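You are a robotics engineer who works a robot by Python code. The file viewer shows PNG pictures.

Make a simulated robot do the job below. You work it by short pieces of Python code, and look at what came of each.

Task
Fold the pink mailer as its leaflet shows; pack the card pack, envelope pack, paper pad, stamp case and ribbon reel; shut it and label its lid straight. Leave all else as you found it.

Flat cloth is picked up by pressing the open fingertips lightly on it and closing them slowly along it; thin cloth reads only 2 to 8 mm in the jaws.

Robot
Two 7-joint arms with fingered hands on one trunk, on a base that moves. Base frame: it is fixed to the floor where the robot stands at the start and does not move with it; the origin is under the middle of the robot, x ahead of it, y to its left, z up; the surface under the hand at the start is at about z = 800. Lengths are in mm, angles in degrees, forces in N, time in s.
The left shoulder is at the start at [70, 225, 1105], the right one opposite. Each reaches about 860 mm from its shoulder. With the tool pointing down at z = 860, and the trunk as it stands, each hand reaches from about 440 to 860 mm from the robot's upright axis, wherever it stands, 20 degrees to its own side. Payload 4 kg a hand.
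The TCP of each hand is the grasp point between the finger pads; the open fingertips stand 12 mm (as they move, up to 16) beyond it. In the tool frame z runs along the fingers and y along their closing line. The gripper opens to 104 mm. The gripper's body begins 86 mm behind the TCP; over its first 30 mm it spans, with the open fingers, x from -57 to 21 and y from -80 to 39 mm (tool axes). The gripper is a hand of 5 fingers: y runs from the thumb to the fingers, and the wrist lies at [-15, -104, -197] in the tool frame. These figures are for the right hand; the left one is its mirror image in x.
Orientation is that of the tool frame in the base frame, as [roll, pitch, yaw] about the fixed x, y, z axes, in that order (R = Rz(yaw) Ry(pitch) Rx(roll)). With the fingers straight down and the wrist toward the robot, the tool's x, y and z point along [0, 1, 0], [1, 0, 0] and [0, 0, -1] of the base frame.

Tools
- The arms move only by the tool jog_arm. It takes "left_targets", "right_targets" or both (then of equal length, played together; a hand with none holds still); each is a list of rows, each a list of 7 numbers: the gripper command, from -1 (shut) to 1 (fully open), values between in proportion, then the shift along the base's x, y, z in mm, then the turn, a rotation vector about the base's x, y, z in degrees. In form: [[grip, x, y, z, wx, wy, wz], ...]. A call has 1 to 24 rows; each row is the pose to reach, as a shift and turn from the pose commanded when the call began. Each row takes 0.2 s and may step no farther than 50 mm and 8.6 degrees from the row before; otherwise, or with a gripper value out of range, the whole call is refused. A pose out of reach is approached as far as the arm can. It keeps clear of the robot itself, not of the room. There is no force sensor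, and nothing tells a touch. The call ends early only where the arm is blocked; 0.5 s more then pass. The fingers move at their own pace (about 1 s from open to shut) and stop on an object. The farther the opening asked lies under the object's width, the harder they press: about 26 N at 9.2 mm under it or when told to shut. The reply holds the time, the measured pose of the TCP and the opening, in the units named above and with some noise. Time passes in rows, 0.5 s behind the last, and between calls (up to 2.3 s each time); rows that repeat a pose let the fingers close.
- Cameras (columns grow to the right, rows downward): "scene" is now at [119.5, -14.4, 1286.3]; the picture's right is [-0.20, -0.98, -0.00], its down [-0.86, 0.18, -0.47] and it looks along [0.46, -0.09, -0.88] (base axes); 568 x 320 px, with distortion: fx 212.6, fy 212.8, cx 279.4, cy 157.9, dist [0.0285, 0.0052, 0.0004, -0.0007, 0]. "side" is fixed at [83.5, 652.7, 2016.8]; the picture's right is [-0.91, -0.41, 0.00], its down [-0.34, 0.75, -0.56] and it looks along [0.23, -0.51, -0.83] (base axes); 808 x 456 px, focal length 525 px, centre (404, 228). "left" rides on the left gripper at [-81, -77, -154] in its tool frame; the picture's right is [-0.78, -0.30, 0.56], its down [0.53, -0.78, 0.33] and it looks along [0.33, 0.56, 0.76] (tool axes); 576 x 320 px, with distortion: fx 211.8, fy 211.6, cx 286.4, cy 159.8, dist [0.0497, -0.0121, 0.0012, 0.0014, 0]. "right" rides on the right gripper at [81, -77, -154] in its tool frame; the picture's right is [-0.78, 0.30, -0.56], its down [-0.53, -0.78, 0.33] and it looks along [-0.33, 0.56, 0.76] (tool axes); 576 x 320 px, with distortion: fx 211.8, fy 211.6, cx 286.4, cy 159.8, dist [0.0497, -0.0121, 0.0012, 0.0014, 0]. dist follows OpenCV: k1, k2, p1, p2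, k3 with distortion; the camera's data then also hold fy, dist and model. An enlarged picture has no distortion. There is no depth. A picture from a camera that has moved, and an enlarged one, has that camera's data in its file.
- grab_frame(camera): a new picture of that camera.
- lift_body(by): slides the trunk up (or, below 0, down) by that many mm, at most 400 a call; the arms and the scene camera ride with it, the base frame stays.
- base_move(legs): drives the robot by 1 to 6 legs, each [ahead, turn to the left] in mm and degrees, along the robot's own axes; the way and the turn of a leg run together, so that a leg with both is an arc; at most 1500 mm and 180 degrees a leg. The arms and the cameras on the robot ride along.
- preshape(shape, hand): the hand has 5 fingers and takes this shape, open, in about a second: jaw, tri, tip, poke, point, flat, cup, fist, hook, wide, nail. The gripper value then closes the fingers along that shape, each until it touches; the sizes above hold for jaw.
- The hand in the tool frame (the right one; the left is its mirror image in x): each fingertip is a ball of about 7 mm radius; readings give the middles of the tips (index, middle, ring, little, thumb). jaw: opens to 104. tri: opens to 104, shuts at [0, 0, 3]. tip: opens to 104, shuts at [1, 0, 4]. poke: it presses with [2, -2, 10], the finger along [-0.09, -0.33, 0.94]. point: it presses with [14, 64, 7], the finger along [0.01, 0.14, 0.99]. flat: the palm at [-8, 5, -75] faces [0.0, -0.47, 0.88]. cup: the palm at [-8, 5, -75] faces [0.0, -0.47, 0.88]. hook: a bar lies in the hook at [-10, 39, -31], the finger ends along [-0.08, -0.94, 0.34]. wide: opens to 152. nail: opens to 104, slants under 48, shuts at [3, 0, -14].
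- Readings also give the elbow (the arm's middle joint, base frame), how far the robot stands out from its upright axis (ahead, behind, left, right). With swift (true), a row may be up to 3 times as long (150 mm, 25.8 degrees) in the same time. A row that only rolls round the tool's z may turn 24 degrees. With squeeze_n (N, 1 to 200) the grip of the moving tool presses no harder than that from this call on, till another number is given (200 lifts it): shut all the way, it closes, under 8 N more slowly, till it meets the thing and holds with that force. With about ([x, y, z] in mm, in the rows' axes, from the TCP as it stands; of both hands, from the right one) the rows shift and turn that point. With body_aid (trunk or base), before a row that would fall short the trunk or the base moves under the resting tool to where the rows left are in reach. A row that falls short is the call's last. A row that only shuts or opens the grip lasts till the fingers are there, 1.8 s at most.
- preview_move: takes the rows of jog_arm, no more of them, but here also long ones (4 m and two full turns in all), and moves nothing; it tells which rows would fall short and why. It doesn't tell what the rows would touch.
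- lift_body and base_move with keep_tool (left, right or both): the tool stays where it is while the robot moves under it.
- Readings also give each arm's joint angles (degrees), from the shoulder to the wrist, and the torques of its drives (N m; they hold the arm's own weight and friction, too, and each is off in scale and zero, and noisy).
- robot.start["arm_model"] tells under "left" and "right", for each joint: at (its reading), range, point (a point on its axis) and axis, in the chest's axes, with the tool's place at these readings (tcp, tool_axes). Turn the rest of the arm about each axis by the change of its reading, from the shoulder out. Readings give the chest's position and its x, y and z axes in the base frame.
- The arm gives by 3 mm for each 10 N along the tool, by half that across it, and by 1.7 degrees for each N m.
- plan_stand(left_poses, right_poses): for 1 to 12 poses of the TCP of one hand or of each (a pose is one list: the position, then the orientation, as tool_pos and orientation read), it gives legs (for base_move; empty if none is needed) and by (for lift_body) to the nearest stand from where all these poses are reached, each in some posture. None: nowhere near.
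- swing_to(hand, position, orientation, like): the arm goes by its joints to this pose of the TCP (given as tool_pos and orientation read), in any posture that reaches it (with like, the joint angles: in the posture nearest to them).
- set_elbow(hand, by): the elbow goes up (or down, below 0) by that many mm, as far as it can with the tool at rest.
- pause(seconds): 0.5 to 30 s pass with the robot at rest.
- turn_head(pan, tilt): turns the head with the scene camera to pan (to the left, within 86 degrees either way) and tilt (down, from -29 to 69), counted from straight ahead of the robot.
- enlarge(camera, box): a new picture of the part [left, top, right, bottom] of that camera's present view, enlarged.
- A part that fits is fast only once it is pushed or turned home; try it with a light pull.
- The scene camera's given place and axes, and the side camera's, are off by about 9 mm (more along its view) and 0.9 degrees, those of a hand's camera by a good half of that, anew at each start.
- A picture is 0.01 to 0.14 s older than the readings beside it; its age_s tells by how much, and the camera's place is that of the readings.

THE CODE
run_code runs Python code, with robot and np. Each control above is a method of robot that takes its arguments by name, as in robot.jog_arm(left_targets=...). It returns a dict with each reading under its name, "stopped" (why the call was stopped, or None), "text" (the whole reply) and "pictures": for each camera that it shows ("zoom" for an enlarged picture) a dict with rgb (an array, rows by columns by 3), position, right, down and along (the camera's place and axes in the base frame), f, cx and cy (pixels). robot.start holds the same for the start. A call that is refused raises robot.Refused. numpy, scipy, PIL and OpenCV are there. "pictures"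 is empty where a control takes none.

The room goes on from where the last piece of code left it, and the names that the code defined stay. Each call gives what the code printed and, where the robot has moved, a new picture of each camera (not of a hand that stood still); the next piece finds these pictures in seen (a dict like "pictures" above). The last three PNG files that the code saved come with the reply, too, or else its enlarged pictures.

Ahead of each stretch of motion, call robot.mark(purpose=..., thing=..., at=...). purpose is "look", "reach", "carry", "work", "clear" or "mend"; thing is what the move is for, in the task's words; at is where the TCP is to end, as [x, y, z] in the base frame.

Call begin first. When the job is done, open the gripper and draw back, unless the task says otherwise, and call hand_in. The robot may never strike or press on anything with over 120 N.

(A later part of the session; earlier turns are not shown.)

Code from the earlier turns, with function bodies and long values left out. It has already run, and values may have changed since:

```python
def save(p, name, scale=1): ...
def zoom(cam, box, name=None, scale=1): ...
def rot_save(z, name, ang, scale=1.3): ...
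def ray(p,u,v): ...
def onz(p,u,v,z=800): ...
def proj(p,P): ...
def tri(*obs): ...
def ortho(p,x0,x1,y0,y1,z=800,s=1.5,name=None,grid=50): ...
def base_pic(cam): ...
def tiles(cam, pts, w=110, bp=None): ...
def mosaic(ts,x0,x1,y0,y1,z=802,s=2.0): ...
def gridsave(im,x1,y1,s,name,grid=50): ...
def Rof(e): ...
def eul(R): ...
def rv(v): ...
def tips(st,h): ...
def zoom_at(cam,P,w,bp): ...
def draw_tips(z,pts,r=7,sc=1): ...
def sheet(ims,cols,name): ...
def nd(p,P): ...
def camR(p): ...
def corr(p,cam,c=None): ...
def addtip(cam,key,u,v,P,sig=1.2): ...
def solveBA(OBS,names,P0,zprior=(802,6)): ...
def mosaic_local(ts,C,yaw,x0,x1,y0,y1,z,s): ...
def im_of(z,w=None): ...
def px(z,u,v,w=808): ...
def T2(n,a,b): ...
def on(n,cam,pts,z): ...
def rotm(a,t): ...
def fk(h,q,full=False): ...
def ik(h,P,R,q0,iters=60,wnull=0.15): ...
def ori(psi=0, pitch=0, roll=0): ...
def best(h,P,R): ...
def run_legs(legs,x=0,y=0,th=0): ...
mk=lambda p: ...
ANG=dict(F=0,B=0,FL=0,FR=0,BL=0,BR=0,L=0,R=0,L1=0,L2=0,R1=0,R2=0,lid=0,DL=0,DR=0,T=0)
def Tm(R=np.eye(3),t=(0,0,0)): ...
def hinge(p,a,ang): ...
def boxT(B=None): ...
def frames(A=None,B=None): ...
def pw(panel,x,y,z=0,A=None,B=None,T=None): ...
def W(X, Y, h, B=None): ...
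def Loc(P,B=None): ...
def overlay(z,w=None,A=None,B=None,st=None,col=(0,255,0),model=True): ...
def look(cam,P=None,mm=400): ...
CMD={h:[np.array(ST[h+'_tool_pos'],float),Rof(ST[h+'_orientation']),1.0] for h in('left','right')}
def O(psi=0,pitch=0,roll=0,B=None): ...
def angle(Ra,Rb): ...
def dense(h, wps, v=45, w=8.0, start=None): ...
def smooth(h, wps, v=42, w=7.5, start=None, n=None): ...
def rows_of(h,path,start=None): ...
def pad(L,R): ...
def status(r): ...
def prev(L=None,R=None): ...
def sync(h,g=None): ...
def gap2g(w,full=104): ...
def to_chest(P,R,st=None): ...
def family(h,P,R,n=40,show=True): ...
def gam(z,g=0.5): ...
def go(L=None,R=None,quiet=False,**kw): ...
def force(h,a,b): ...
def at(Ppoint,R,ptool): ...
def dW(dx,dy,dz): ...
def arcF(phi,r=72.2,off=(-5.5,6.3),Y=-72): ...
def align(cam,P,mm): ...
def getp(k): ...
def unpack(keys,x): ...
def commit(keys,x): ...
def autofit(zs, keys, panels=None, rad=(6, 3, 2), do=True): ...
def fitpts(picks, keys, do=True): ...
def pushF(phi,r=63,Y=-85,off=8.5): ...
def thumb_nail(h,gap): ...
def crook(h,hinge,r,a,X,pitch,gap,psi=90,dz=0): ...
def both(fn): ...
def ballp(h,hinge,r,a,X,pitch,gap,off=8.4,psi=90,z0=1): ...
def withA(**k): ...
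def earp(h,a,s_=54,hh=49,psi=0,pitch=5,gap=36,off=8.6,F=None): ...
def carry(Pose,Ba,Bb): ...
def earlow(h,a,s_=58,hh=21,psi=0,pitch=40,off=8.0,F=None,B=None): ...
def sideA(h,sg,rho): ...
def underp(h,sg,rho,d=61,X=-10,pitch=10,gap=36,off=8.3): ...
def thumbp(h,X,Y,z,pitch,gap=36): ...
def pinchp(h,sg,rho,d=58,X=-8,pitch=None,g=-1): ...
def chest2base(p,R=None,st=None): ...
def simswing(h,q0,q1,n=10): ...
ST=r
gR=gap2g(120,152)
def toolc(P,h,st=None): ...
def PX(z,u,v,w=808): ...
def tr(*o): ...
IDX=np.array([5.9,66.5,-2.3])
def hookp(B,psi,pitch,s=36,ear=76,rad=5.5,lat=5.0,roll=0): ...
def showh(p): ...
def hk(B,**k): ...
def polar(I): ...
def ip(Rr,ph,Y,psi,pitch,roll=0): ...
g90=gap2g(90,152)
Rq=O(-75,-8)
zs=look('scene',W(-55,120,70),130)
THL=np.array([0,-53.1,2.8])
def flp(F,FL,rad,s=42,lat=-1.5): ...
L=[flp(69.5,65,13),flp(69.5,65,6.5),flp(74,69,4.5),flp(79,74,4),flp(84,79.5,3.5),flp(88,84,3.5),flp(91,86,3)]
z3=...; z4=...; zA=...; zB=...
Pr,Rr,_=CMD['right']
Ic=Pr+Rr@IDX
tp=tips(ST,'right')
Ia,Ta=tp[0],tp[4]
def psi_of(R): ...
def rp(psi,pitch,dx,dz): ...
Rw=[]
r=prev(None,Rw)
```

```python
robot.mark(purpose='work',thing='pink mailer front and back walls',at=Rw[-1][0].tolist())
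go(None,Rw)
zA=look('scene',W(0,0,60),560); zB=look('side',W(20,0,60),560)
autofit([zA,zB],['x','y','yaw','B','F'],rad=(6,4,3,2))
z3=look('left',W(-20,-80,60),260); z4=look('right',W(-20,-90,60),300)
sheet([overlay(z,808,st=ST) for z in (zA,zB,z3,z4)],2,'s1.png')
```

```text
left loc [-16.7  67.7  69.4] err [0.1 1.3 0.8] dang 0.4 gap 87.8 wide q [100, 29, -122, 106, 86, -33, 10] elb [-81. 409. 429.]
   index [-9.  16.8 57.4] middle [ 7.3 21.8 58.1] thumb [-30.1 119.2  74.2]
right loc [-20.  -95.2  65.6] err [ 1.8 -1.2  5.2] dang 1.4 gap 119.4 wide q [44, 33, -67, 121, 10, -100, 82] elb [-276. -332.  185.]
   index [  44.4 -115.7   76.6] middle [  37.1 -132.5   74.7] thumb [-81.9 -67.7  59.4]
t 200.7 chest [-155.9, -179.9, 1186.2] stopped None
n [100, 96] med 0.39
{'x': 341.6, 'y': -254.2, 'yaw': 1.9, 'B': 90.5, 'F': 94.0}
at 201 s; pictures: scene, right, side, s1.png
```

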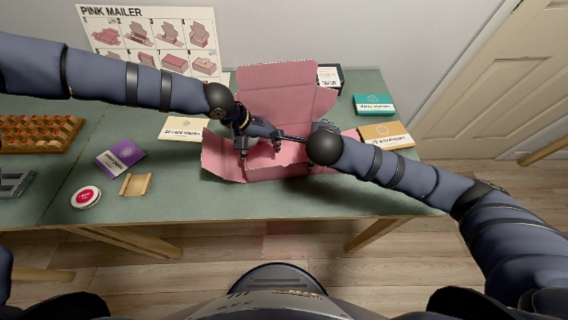

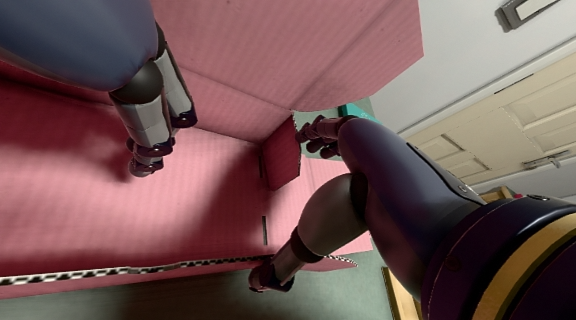

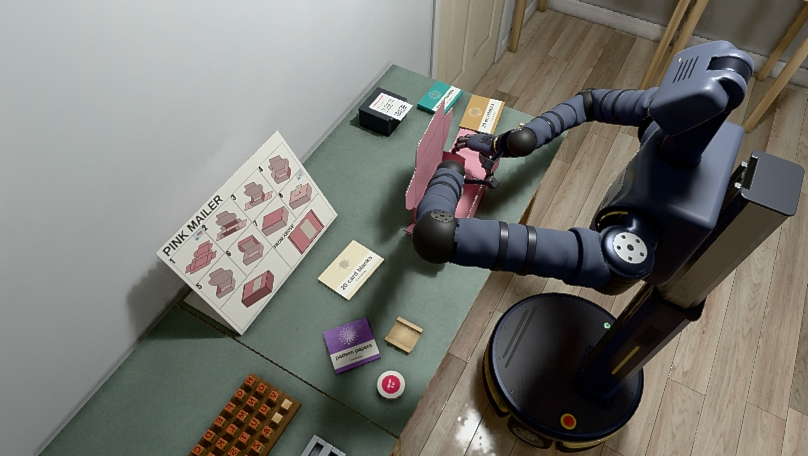

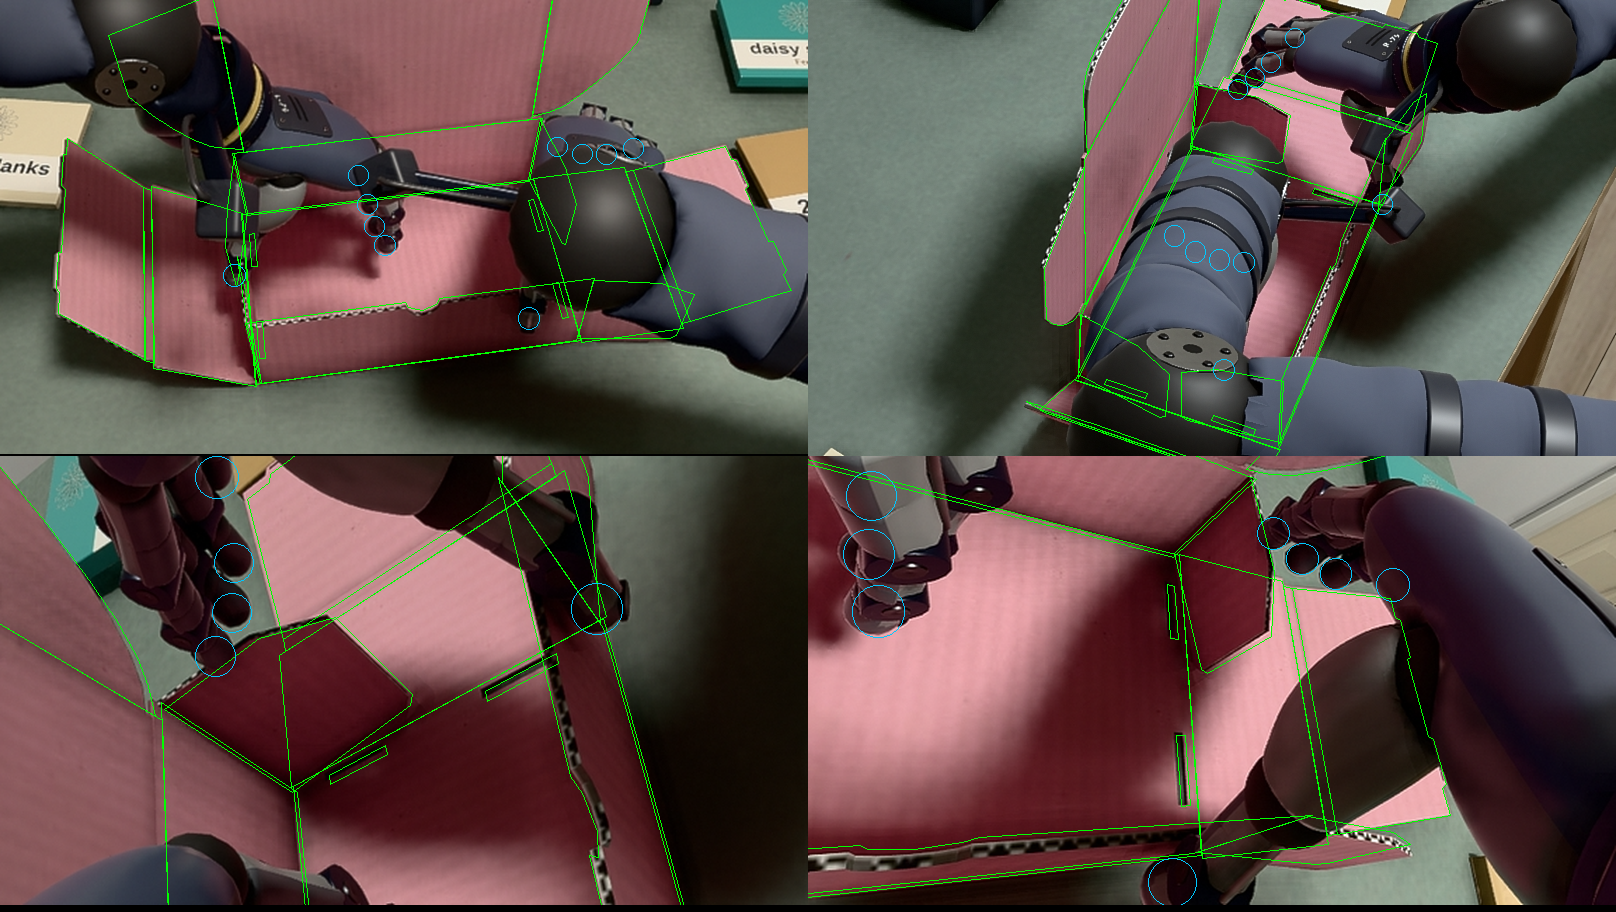

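```python
def side2(sg,rho):
    u=lambda a:np.array([np.cos(np.radians(a)),np.sin(np.radians(a))]); n=lambda a:np.array([np.sin(np.radians(a)),-np.cos(np.radians(a))])
    C0=np.array([116.2,0]); C1=C0+75.3*u(sg); C2=C1+7*u(sg+rho/2)
    return C0,C1,C2,u(sg),n(sg),u(sg+rho),n(sg+rho)
def FT(sg,rho,d=46,r=58,of=8.0,ot=8.5):
    C0,C1,C2,d0,n0,d2,n2=side2(sg,rho); return C2+d*d2+of*n2, C0+r*d0+ot*n0
def rollp(h,Fp,pitch,Ld,X=-5,full=152):
    s=1 if h=='left' else -1
    R=O(-90*s,pitch); P=at(W(X,s*Fp[0],Fp[1]),R,np.array([0,Ld/2,4.5])); return [P,R,gap2g(max(Ld-15,0),full)]
def rollFT(h,Fp,Tp,**k):
    v=Fp-Tp; return rollp(h,Fp,np.degrees(np.arctan2(v[1],-v[0])),np.linalg.norm(v),**k)
def tips2(p,Ld):
    return [np.round(Loc(p[0]+p[1]@np.array([0,y,4.5]))[1:],1).tolist() for y in (Ld/2,-Ld/2)]
Pl,Rl,_=CMD['left']
g55=gap2g(55,152)
F0,_=FT(37,24,of=18); print(F0)
wps=[(Pl+dW(-4,0,14),Rl,g90),(W(-18,70,108),O(-77,-6),g90),(W(-10,122,152),O(-85,6),gap2g(75,152)),(W(-5,195,164),O(-90,22),g55),(W(-5,250,128),O(-90,39),g55),(W(-5,260,88),O(-90,48),g55),tuple(rollp('left',F0,50,70))]
L=[list(wps[0])]+smooth('left',wps[1:],start=list(wps[0]),v=40,w=7.5)
print(len(L))
for p in L: print(tips2(p,(p[2]+1)/2*152+15), np.round(Loc(p[0]+p[1]@np.array([15,-104,-197]))))
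A=[rollp('left',FT(s_,r_)[0],p_,70) for s_,r_,p_ in [(38,24,50),(44,30,51),(50,36,52),(56,42,53),(61,50,54),(63,66,55),(62,80,56)]]
Bq=[rollFT('left',*FT(s_,r_,r=rr)) for s_,r_,rr in [(62,86,60),(69,86,59),(76,86,58),(83,86,57),(89,88,55),(89.5,100,53),(89.5,112,51),(89.5,125,48)]]
for p in A+Bq: print(tips2(p,(p[2]+1)/2*152+15),np.round(psi_of(p[1])),round((p[2]+1)/2*152))
r=prev(L,None)
```

```text
[218.97  82.11]
11
[[16.0, 70.9], [116.4, 85.5]] [-26. 142. 292.]
[[23.8, 107.5], [124.3, 115.3]] [-20. 164. 320.]
[[50.5, 136.7], [145.4, 134.5]] [-13. 208. 335.]
[[82.6, 154.5], [170.2, 143.4]] [ -5. 256. 336.]
[[117.4, 165.3], [195.4, 146.3]] [  2. 306. 327.]
[[152.2, 172.1], [220.0, 147.1]] [  8. 353. 313.]
[[180.7, 171.5], [243.1, 139.8]] [ 10. 396. 288.]
[[206.2, 159.3], [264.4, 120.4]] [ 10. 434. 249.]
[[223.1, 141.9], [276.2, 96.3]] [ 10. 460. 204.]
[[233.0, 113.4], [280.3, 61.8]] [ 10. 475. 147.]
[[219.0, 82.1], [264.0, 28.5]] [ 10. 463. 105.]
[[208.7, 88.6], [253.7, 35.0]] [-90.  50.] 55
[[194.3, 100.3], [238.4, 45.9]] [-90.  51.] 55
[[178.4, 109.5], [221.5, 54.3]] [-90.  52.] 55
[[161.4, 115.9], [203.5, 60.0]] [-90.  53.] 55
[[144.2, 118.7], [185.3, 62.0]] [-90.  54.] 55
[[126.9, 114.8], [167.1, 57.5]] [-90.  55.] 55
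[[118.8, 108.0], [157.9, 49.9]] [-90.  56.] 55
[[115.0, 104.4], [151.9, 49.0]] [-90.  56.] 52
[[102.3, 103.5], [145.3, 52.0]] [-90.  50.] 52
[[89.7, 101.0], [138.5, 54.2]] [-90.  44.] 53
[[77.6, 97.0], [131.6, 55.5]] [-90.  38.] 53
[[67.2, 90.8], [125.7, 54.8]] [-90.  32.] 54
[[64.8, 80.1], [125.2, 52.9]] [-90.  24.] 51
[[65.4, 69.8], [125.1, 50.9]] [-90.  18.] 48
[[68.2, 59.1], [125.1, 47.9]] [-90.  11.] 43
every row is in reach
left fingertips at the last pose, as now bent (base frame): [[323.0, -46.0, 896.0], [340.0, -46.0, 896.0], [356.0, -43.0, 899.0], [372.0, -29.0, 908.0], [327.0, 22.0, 816.0]]
at 201 s; pictures: scene, side
```

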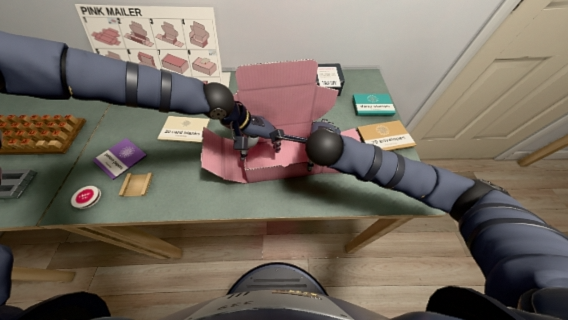

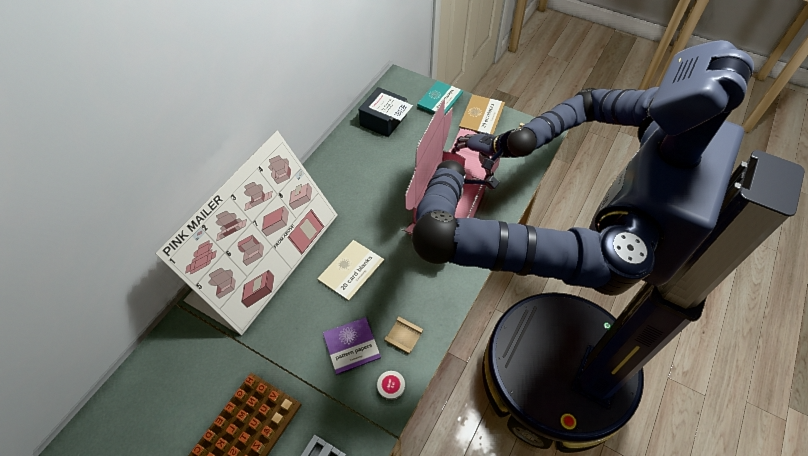

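```python
fin=[W(-5,113,30),O(-90,0),gap2g(9,152)]
r=prev(L+A[1::2]+Bq[1::2]+[fin],None)
if not any('short' in k for k in r):
    robot.mark(purpose='reach',thing='pink mailer left side wall',at=L[-1][0].tolist())
    go(L,None); print(ST['left_fingertips'])
    ANG['F']=90.5; ANG['BL']=85; ANG['FL']=84
    zA=look('scene',W(0,40,60),600); zB=look('side',W(20,60,60),560)
    autofit([zA,zB],['x','y','yaw','B','F','L','FL','BL'],rad=(6,4,3,2))
    z3=look('left',W(0,170,70),300); z4=look('scene',W(0,140,50),260)
    sheet([overlay(z,808,st=ST) for z in (zA,zB,z3,z4)],2,'s1.png')
```

```text
every row is in reach
left fingertips at the last pose, as now bent (base frame): [[329.0, -193.0, 826.0], [346.0, -193.0, 826.0], [362.0, -193.0, 830.0], [377.0, -191.0, 846.0], [331.0, -88.0, 828.0]]
left loc [ -3.6 246.9  56.9] err [ 1.4  2.  -1.3] dang 0.3 gap 54.8 wide q [28, 58, -52, 79, 161, -67, -113] elb [-257.  557.  229.]
   index [ -9.2 221.6  80.6] middle [  7.  221.3  81.1] thumb [ -4.  267.5  29.1]
right loc [-20.4 -96.1  65.5] err [ 1.5 -1.2  5.1] dang 1.4 gap 121.7 wide q [44, 33, -67, 121, 9, -100, 82] elb [-276. -333.  185.]
   index [  41.8 -117.    76.2] middle [  36.7 -133.4   74.6] thumb [-81.7 -68.7  59.4]
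t 203.7 chest [-155.8, -180.0, 1186.7] stopped None
[[-5.5, 34.4, 4.3], [10.7, 35.0, 4.3], [26.5, 34.3, -0.1], [42.7, 36.4, -11.6], [-0.4, -34.5, 2.0]]
n [114, 206] med 0.34
{'x': 341.7, 'y': -254.0, 'yaw': 1.8, 'B': 92.1, 'F': 91.7, 'L': 36.4, 'FL': 87.5, 'BL': 112.7}
at 204 s; pictures: scene, left, side, s1.png
```

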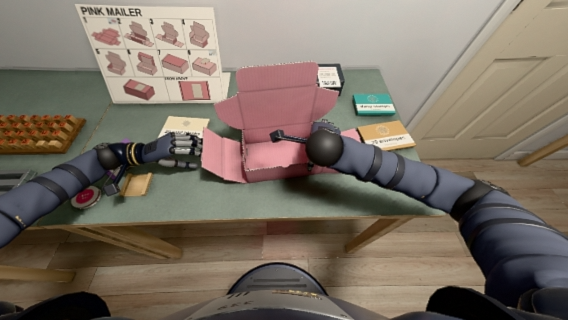

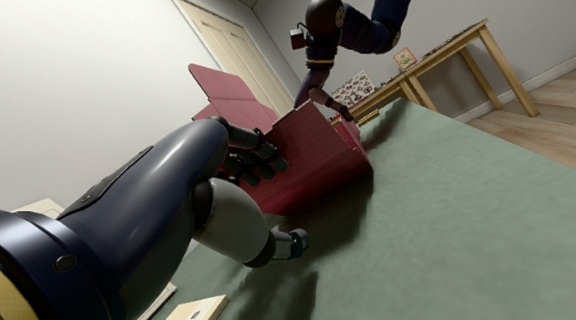

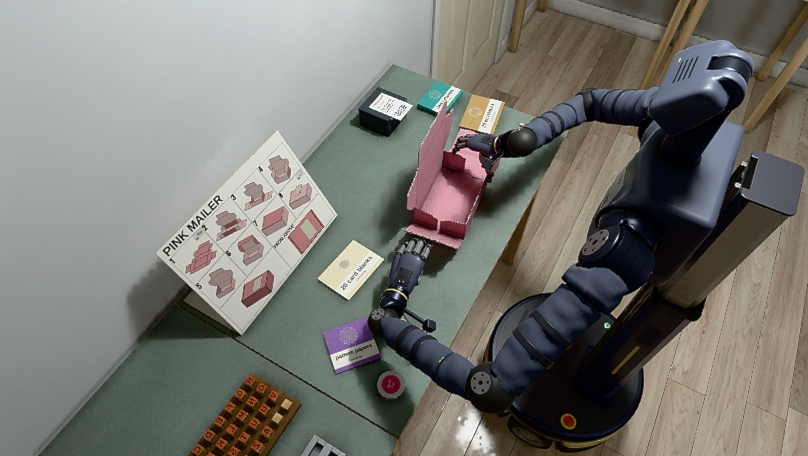

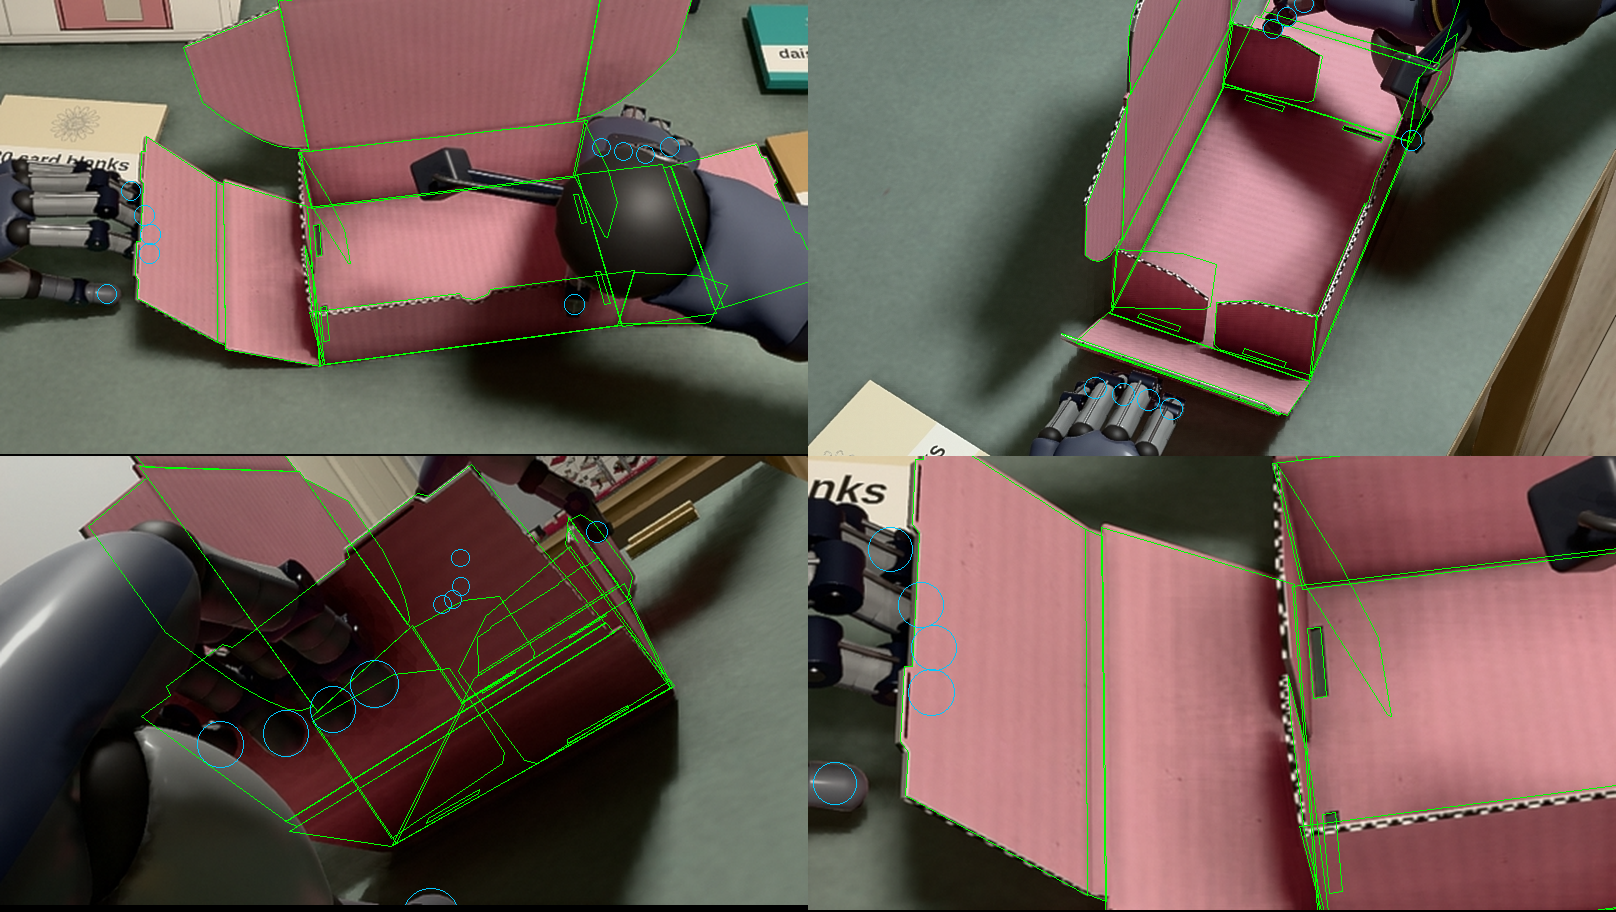

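```python
ANG['BL']=87
Pr,Rr,_=CMD['right']; Ic=Pr+Rr@IDX
tp=tips(ST,'right'); Ia,Ta=tp[0],tp[4]; print(psi_of(Rr))
Rw=[]
for f in (0.33,0.66,1.0):
    w,t=rp(-23.5+10*f,6,4.2*f,0.8*f); Rw.append(w); print(np.round(t,1))
A=[rollp('left',FT(s_,r_)[0],p_,70) for s_,r_,p_ in [(38,24,50),(44,30,51),(50,36,52),(56,42,53),(61,50,54),(63,62,54.5),(63,72,55)]]
r=prev(A,Rw)
if not any('short' in k for k in r):
    robot.mark(purpose='work',thing='pink mailer left side wall',at=A[-1][0].tolist())
    go(A,Rw)
    ANG.update(F=89,B=89,L=63,L1=36,L2=36)
    zA=look('scene',W(0,40,60),600); zB=look('side',W(20,60,60),560)
    autofit([zA,zB],['x','y','yaw','B','F','L','L2'],rad=(8,6,4,3,2))
    z3=look('left',W(0,130,70),260); z4=look('scene',W(0,120,60),260)
    sheet([overlay(z,808,st=ST) for z in (zA,zB,z3,z4)],2,'s1.png')
```

```text
(np.float64(-23.534556132797476), np.float64(6.0))
[-82.9 -76.3  59.4]
[-83.6 -83.6  59.4]
[-84.  -91.3  59.4]
every row is in reach
left fingertips at the last pose, as now bent (base frame): [[327.0, -131.0, 912.0], [344.0, -131.0, 913.0], [360.0, -127.0, 915.0], [375.0, -118.0, 924.0], [331.0, -90.0, 856.0]]
right fingertips at the last pose, as now bent (base frame): [[390.0, -368.0, 871.0], [388.0, -385.0, 869.0], [385.0, -401.0, 874.0], [376.0, -415.0, 893.0], [259.0, -347.0, 858.0]]
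left loc [ -4.8 144.6  85.2] err [ 0.2 -1.6 -0.9] dang 0.4 gap 54.8 wide q [21, 44, -35, 87, 144, -61, -99] elb [-262.  508.  164.]
   index [-10.4 121.4 111. ] middle [  6.5 121.6 111. ] thumb [ -5.1 162.7  55.8]
right loc [ -19.7 -106.3   66.1] err [0.7 0.1 4.9] dang 1.6 gap 119.9 wide q [44, 39, -66, 123, 13, -90, 75] elb [-292. -364.  197.]
   index [  45.7 -116.    76.3] middle [  43.  -132.8   75.4] thumb [-84.8 -90.1  59.8]
t 205.5 chest [-155.8, -180.2, 1186.0] stopped None
n [105, 128] med 0.31
{'x': 341.6, 'y': -253.5, 'yaw': 1.8, 'B': 89.5, 'F': 89.4, 'L': 73.6, 'L2': 38.0}
at 206 s; pictures: scene, right, left, side, s1.png
```

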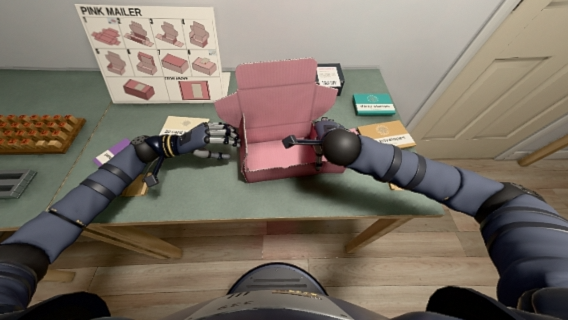

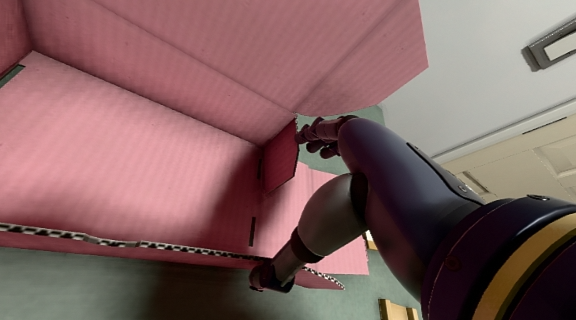

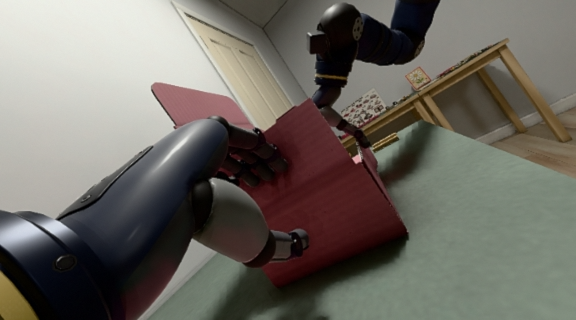

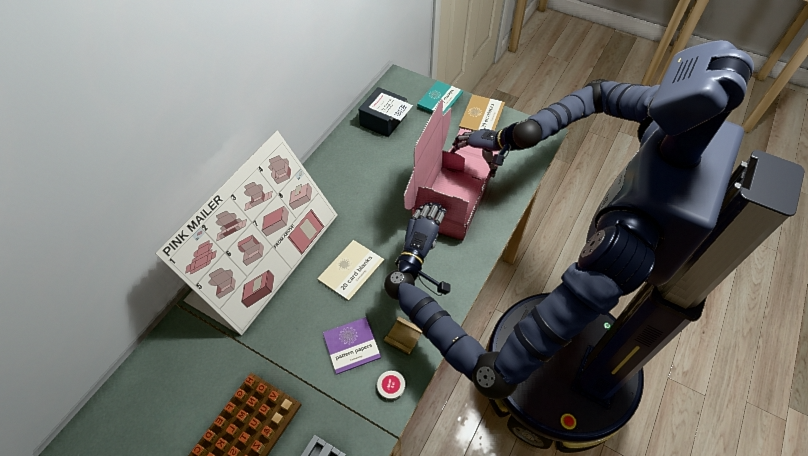

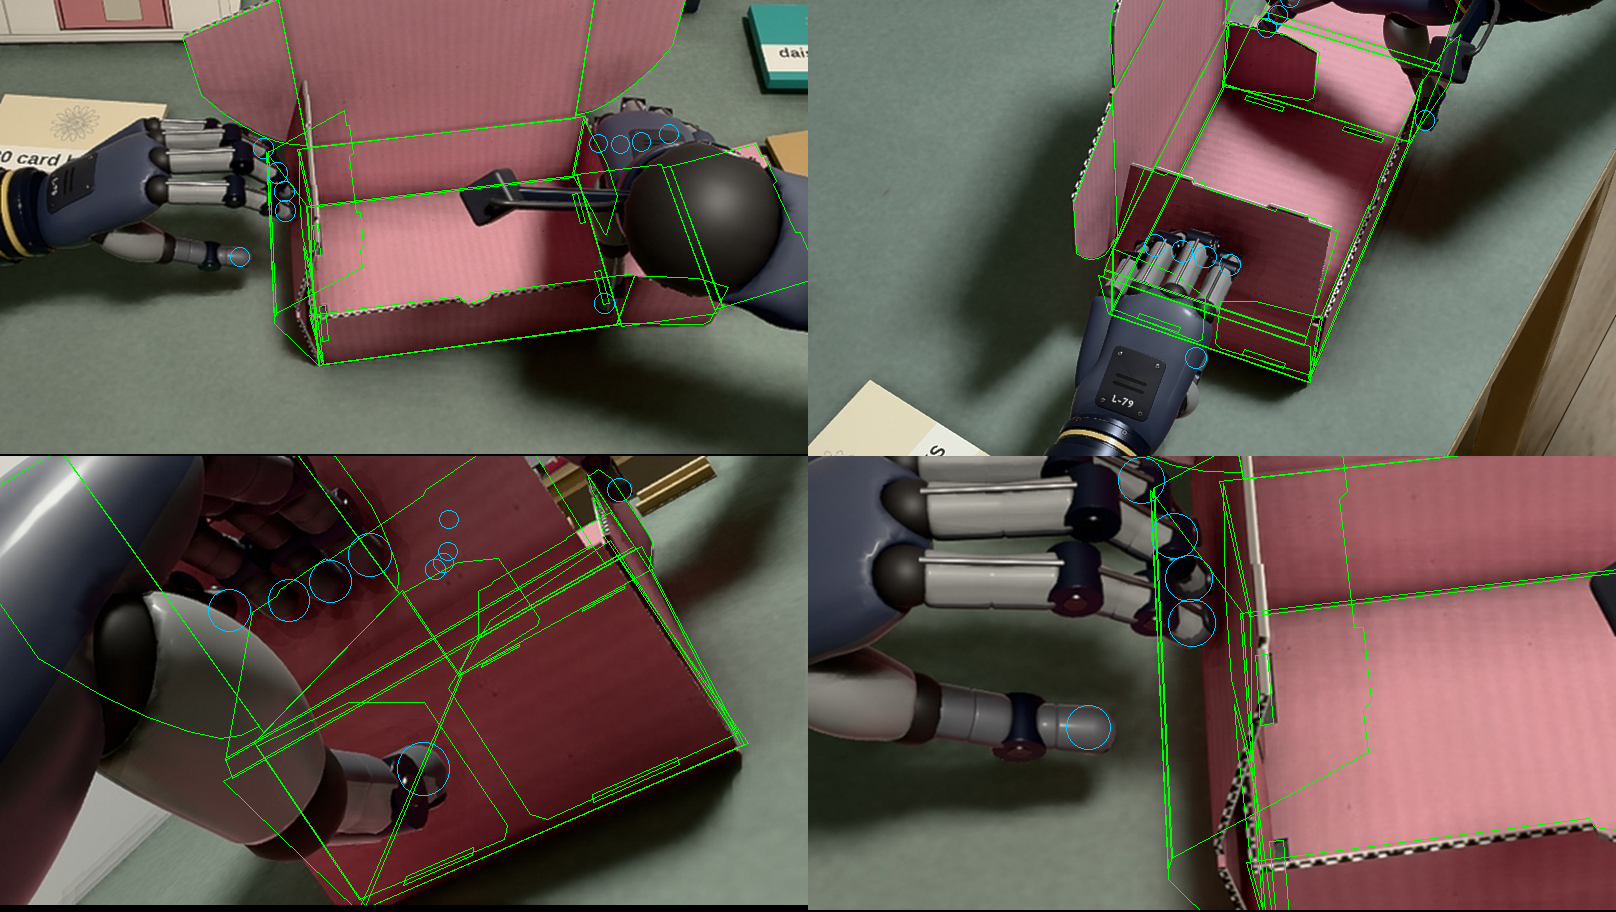

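```python
ANG.update(L=85,L1=15,L2=15)
autofit([zA,zB,z4],['L','L2'],rad=(6,4,3,2))
r=tr((zB,1331-808,229),(z4,1266-808,697-456)); print(Loc(r[0]),r[1],Loc(pw('L2',-68.3,271.2)))
r=tr((zA,297,317),(z4,1222-808,853-456)); print(Loc(pw('L',-75.4,191.5)))
sheet([overlay(z,808,st=ST) for z in (zA,zB,z3,z4)],2,'s1.png')
```

```text
n [109, 123, 22] med 0.3
{'L': 88.5, 'L2': -0.1}
[-68.25  97.89 150.67] [0.06070031970705792, 0.06070031970700965] [-68.3   98.67 153.67]
[-75.4  117.13  76.4 ]
at 206 s; pictures: s1.png
```

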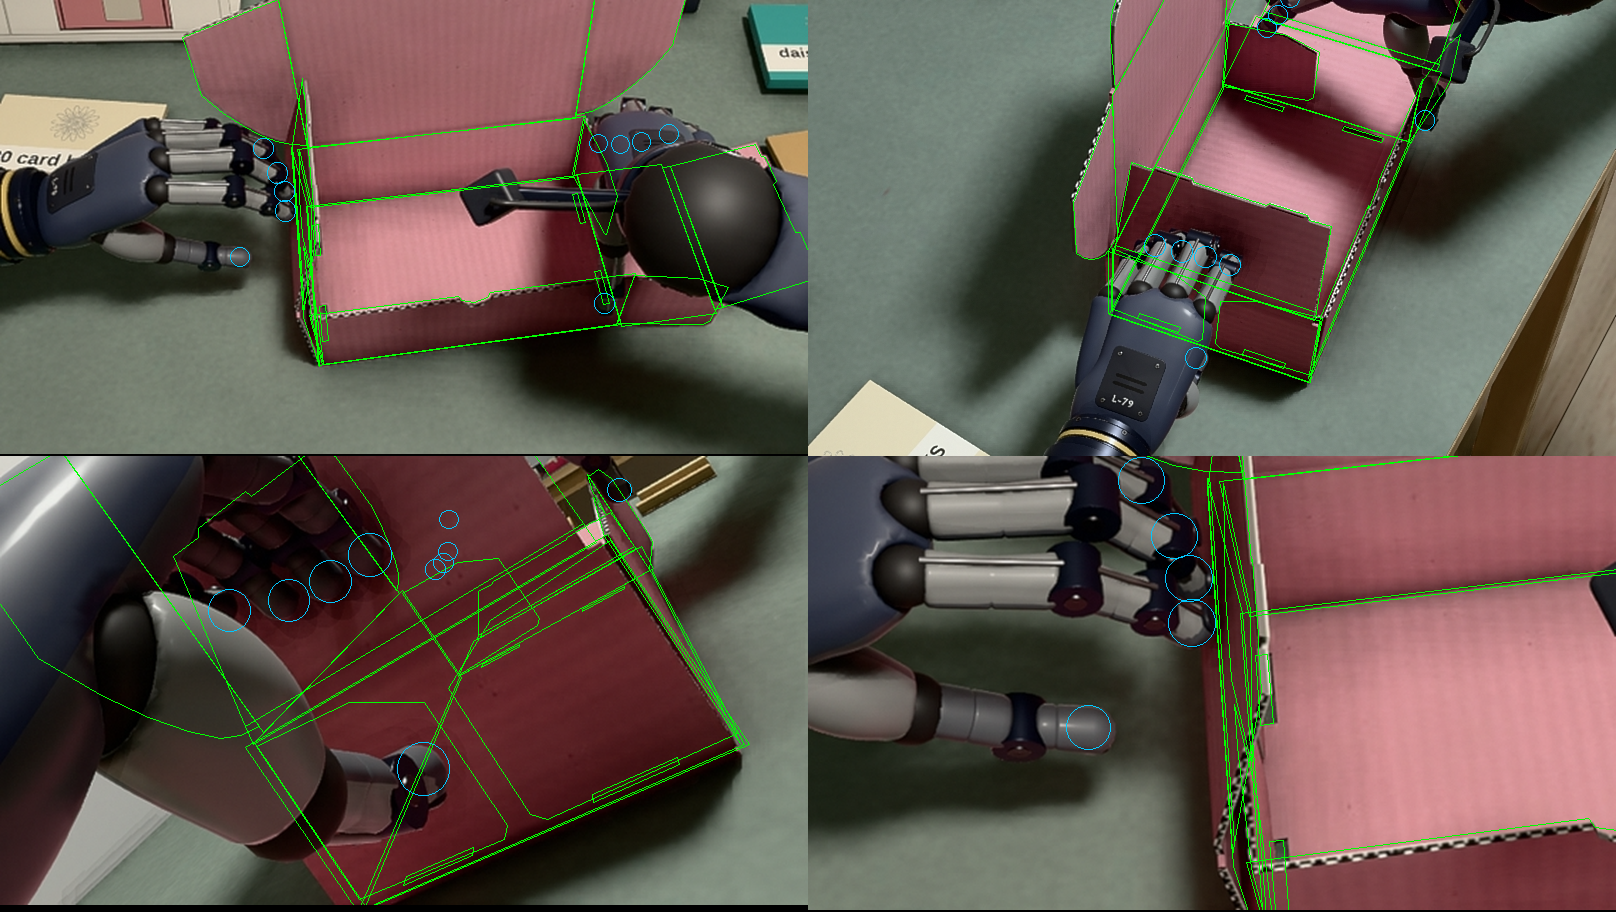

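```python
Bq=[rollp('left',FT(87,32,d=36)[0],55,70),rollp('left',FT(89,42,d=42)[0],55,71)]+[rollFT('left',*FT(89.3,r_,d=d_,r=rr)) for r_,d_,rr in [(54,45,57),(65,46,57),(76,46,57),(87,46,56.5),(98,46,55)]]
for p in Bq: print(tips2(p,(p[2]+1)/2*152+15),np.round(psi_of(p[1])),round((p[2]+1)/2*152))
# keep one opening through this stretch, so that the fingers do not hunt
g0=CMD['left'][2]
for p in Bq: p[2]=g0
r=prev(Bq,None)
if not any('short' in k for k in r):
    robot.mark(purpose='work',thing='pink mailer left inner wall',at=Bq[-1][0].tolist())
    ref=ST
    go(Bq,None); print(force('left',ref,ST),ST['left_fingertips'])
    ANG.update(L=89,L1=49,L2=49)
    zA=look('scene',W(0,40,60),600); zB=look('side',W(20,60,60),400)
    autofit([zA,zB],['x','y','yaw','B','F'],rad=(4,3,2))
    z3=look('left',W(-40,100,70),200); z4=look('scene',W(0,90,70),260)
    sheet([overlay(z,808,st=ST) for z in (zA,zB,z3,z4)],2,'s1.png')
```

```text
[[108.1, 117.4], [148.3, 60.0]] [-90.  55.] 55
[[93.6, 118.8], [134.3, 60.7]] [-90.  55.] 56
[[82.7, 114.9], [125.4, 56.9]] [-90.  54.] 57
[[75.5, 108.4], [125.4, 56.9]] [-90.  46.] 57
[[70.4, 100.3], [125.4, 56.9]] [-90.  38.] 55
[[67.0, 91.4], [125.4, 56.4]] [-90.  31.] 53
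[[65.2, 82.0], [125.4, 54.9]] [-90.  24.] 51
every row is in reach
left fingertips at the last pose, as now bent (base frame): [[328.0, -189.0, 883.0], [345.0, -189.0, 883.0], [361.0, -188.0, 887.0], [377.0, -184.0, 899.0], [332.0, -126.0, 856.0]]
left loc [-5.  96.1 72.3] err [ 0.  -1.1 -0.3] dang 0.4 gap 56.1 wide q [44, 48, -60, 100, 109, -45, -60] elb [-191.  508.  223.]
   index [-11.   62.6  82.8] middle [ 5.6 62.  83.7] thumb [ -4.6 127.5  54.6]
right loc [ -19.5 -106.9   65.9] err [0.8 0.  4.7] dang 1.6 gap 120.6 wide q [44, 39, -67, 123, 13, -90, 75] elb [-290. -361.  200.]
   index [  46.6 -116.4   77. ] middle [  43.3 -133.4   75.2] thumb [-84.6 -90.8  59.6]
t 207.5 chest [-155.3, -180.1, 1187.5] stopped None
(array([-3.37,  2.52,  2.87]), array([ 1.24, -1.76,  0.2 , -1.29, -0.74,  0.34,  0.03])) [[-6.0, 34.8, 4.3], [10.6, 35.7, 3.9], [26.5, 34.3, -0.1], [42.7, 36.4, -11.6], [0.3, -35.9, 3.0]]
n [97, 120] med 0.29
{'x': 341.5, 'y': -254.1, 'yaw': 2.0, 'B': 89.5, 'F': 89.4}
at 208 s; pictures: scene, left, side, s1.png
```

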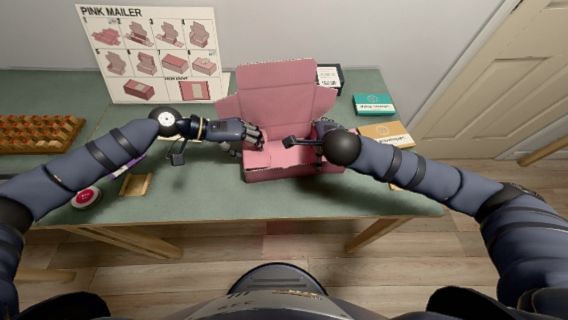

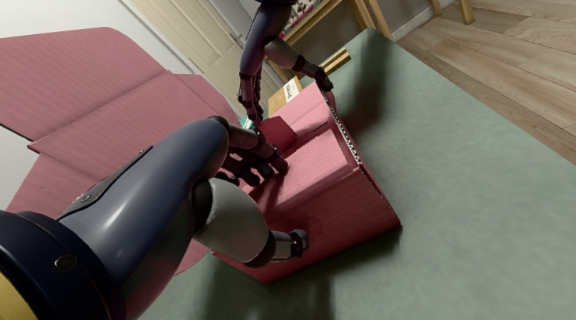

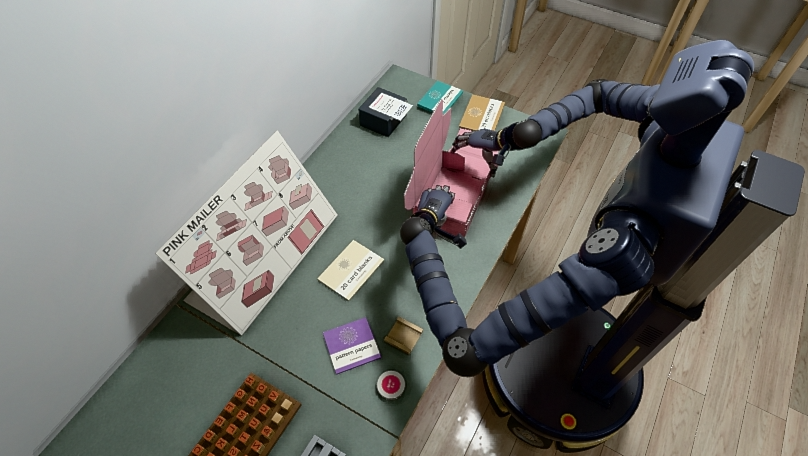

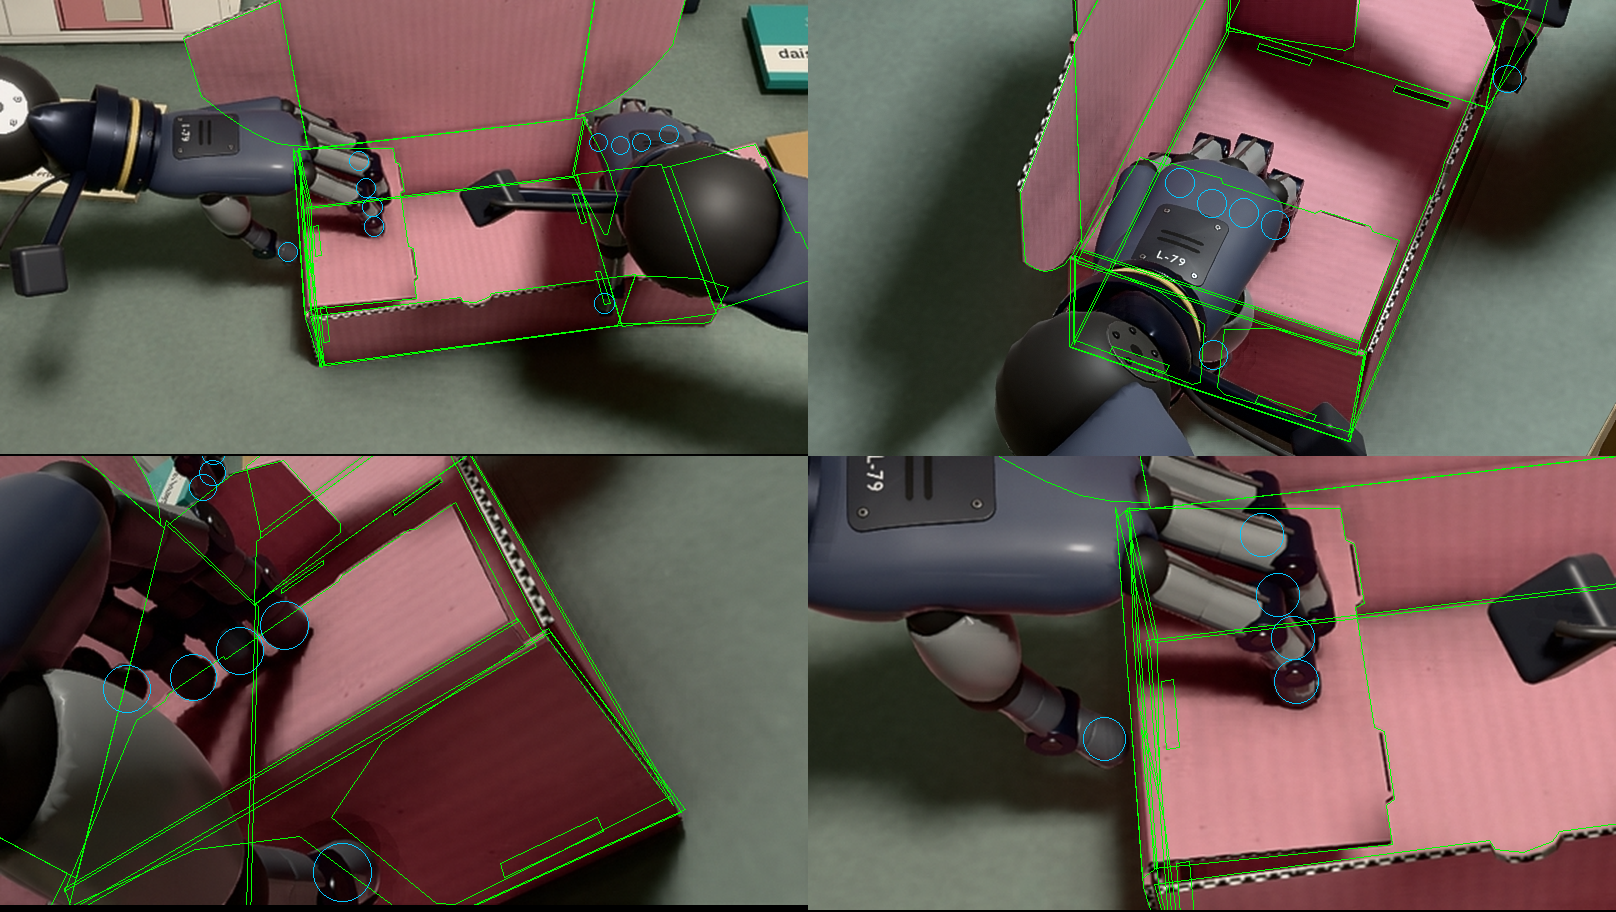

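```python
C=[rollFT('left',*FT(89.6,r_,d=d_,r=rr,ot=8.3)) for r_,d_,rr in [(109,46,53),(120,46,50),(131,45.5,46),(142,45,41.5),(153,44.5,37.5),(163,44,34.5),(172,44,32.5)]]
C.append([W(-5,113.2,35),O(-90,0),gap2g(9,152)]); C.append([W(-5,113.4,34),O(-90,0),gap2g(2,152)])
for p in C: print(tips2(p,(p[2]+1)/2*152+15),np.round(psi_of(p[1])),round((p[2]+1)/2*152))
r=prev(C,None)
if not any('short' in k for k in r):
    ref=ST
    go(C,None,squeeze_n=16); print(force('left',ref,ST),ST['left_fingertips'])
    ANG.update(L=90,L1=90,L2=90)
    zA=look('scene',W(0,40,60),600); zB=look('side',W(20,60,60),400)
    autofit([zA,zB],['x','y','yaw','B','F'],rad=(4,3,2))
    z3=look('right',W(10,100,20),200); z4=look('scene',W(0,100,30),200)
    sheet([overlay(z,808,st=ST) for z in (zA,zB)]+[im_of(gam(z,0.6),808) for z in (z3,z4)],2,'s1.png')
```

```text
[[64.9, 72.3], [124.9, 52.9]] [-90.  18.] 48
[[66.7, 63.1], [124.8, 49.9]] [-90.  13.] 45
[[70.6, 54.7], [124.8, 45.9]] [-90.   9.] 40
[[75.9, 47.3], [124.8, 41.4]] [-90.   7.] 34
[[82.3, 41.2], [124.8, 37.4]] [-90.   5.] 28
[[89.0, 36.8], [124.7, 34.4]] [-90.   4.] 21
[[95.4, 33.5], [124.7, 32.4]] [-90.   2.] 14
[[101.2, 30.5], [125.2, 30.5]] [-90.   0.] 9
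[[104.9, 29.5], [121.9, 29.5]] [-90.   0.] 2
every row is in reach
left fingertips at the last pose, as now bent (base frame): [[328.0, -176.0, 830.0], [345.0, -177.0, 830.0], [361.0, -175.0, 834.0], [377.0, -176.0, 846.0], [331.0, -105.0, 831.0]]
left loc [ -4.5 110.8  36.6] err [ 0.5 -2.6  2.6] dang 0.6 gap 29.5 wide q [58, 43, -74, 100, 86, -55, -34] elb [-148.  483.  255.]
   index [-10.5  88.4  33.4] middle [ 5.9 87.4 34. ] thumb [ -5.2 124.3  35. ]
right loc [ -19.6 -107.1   66.5] err [ 0.9 -0.9  5.3] dang 1.6 gap 121.2 wide q [44, 39, -66, 123, 13, -90, 75] elb [-295. -361.  199.]
   index [  46.5 -116.9   77.6] middle [  43.1 -133.8   75.8] thumb [-83.6 -91.1  60.6]
t 209.8 chest [-156.1, -180.2, 1186.2] stopped None
(array([-2.28, -2.11,  2.25]), array([ 0.51,  0.07, -0.26, -2.39, -0.65, -0.47, -0.07])) [[-6.0, 22.3, 3.3], [10.4, 23.4, 2.8], [26.5, 22.4, 0.3], [42.5, 20.1, -11.2], [-0.6, -13.5, 1.5]]
n [94, 123] med 0.33
{'x': 341.6, 'y': -253.0, 'yaw': 1.8, 'B': 89.8, 'F': 89.3}
at 211 s; pictures: scene, left, side, s1.png
```

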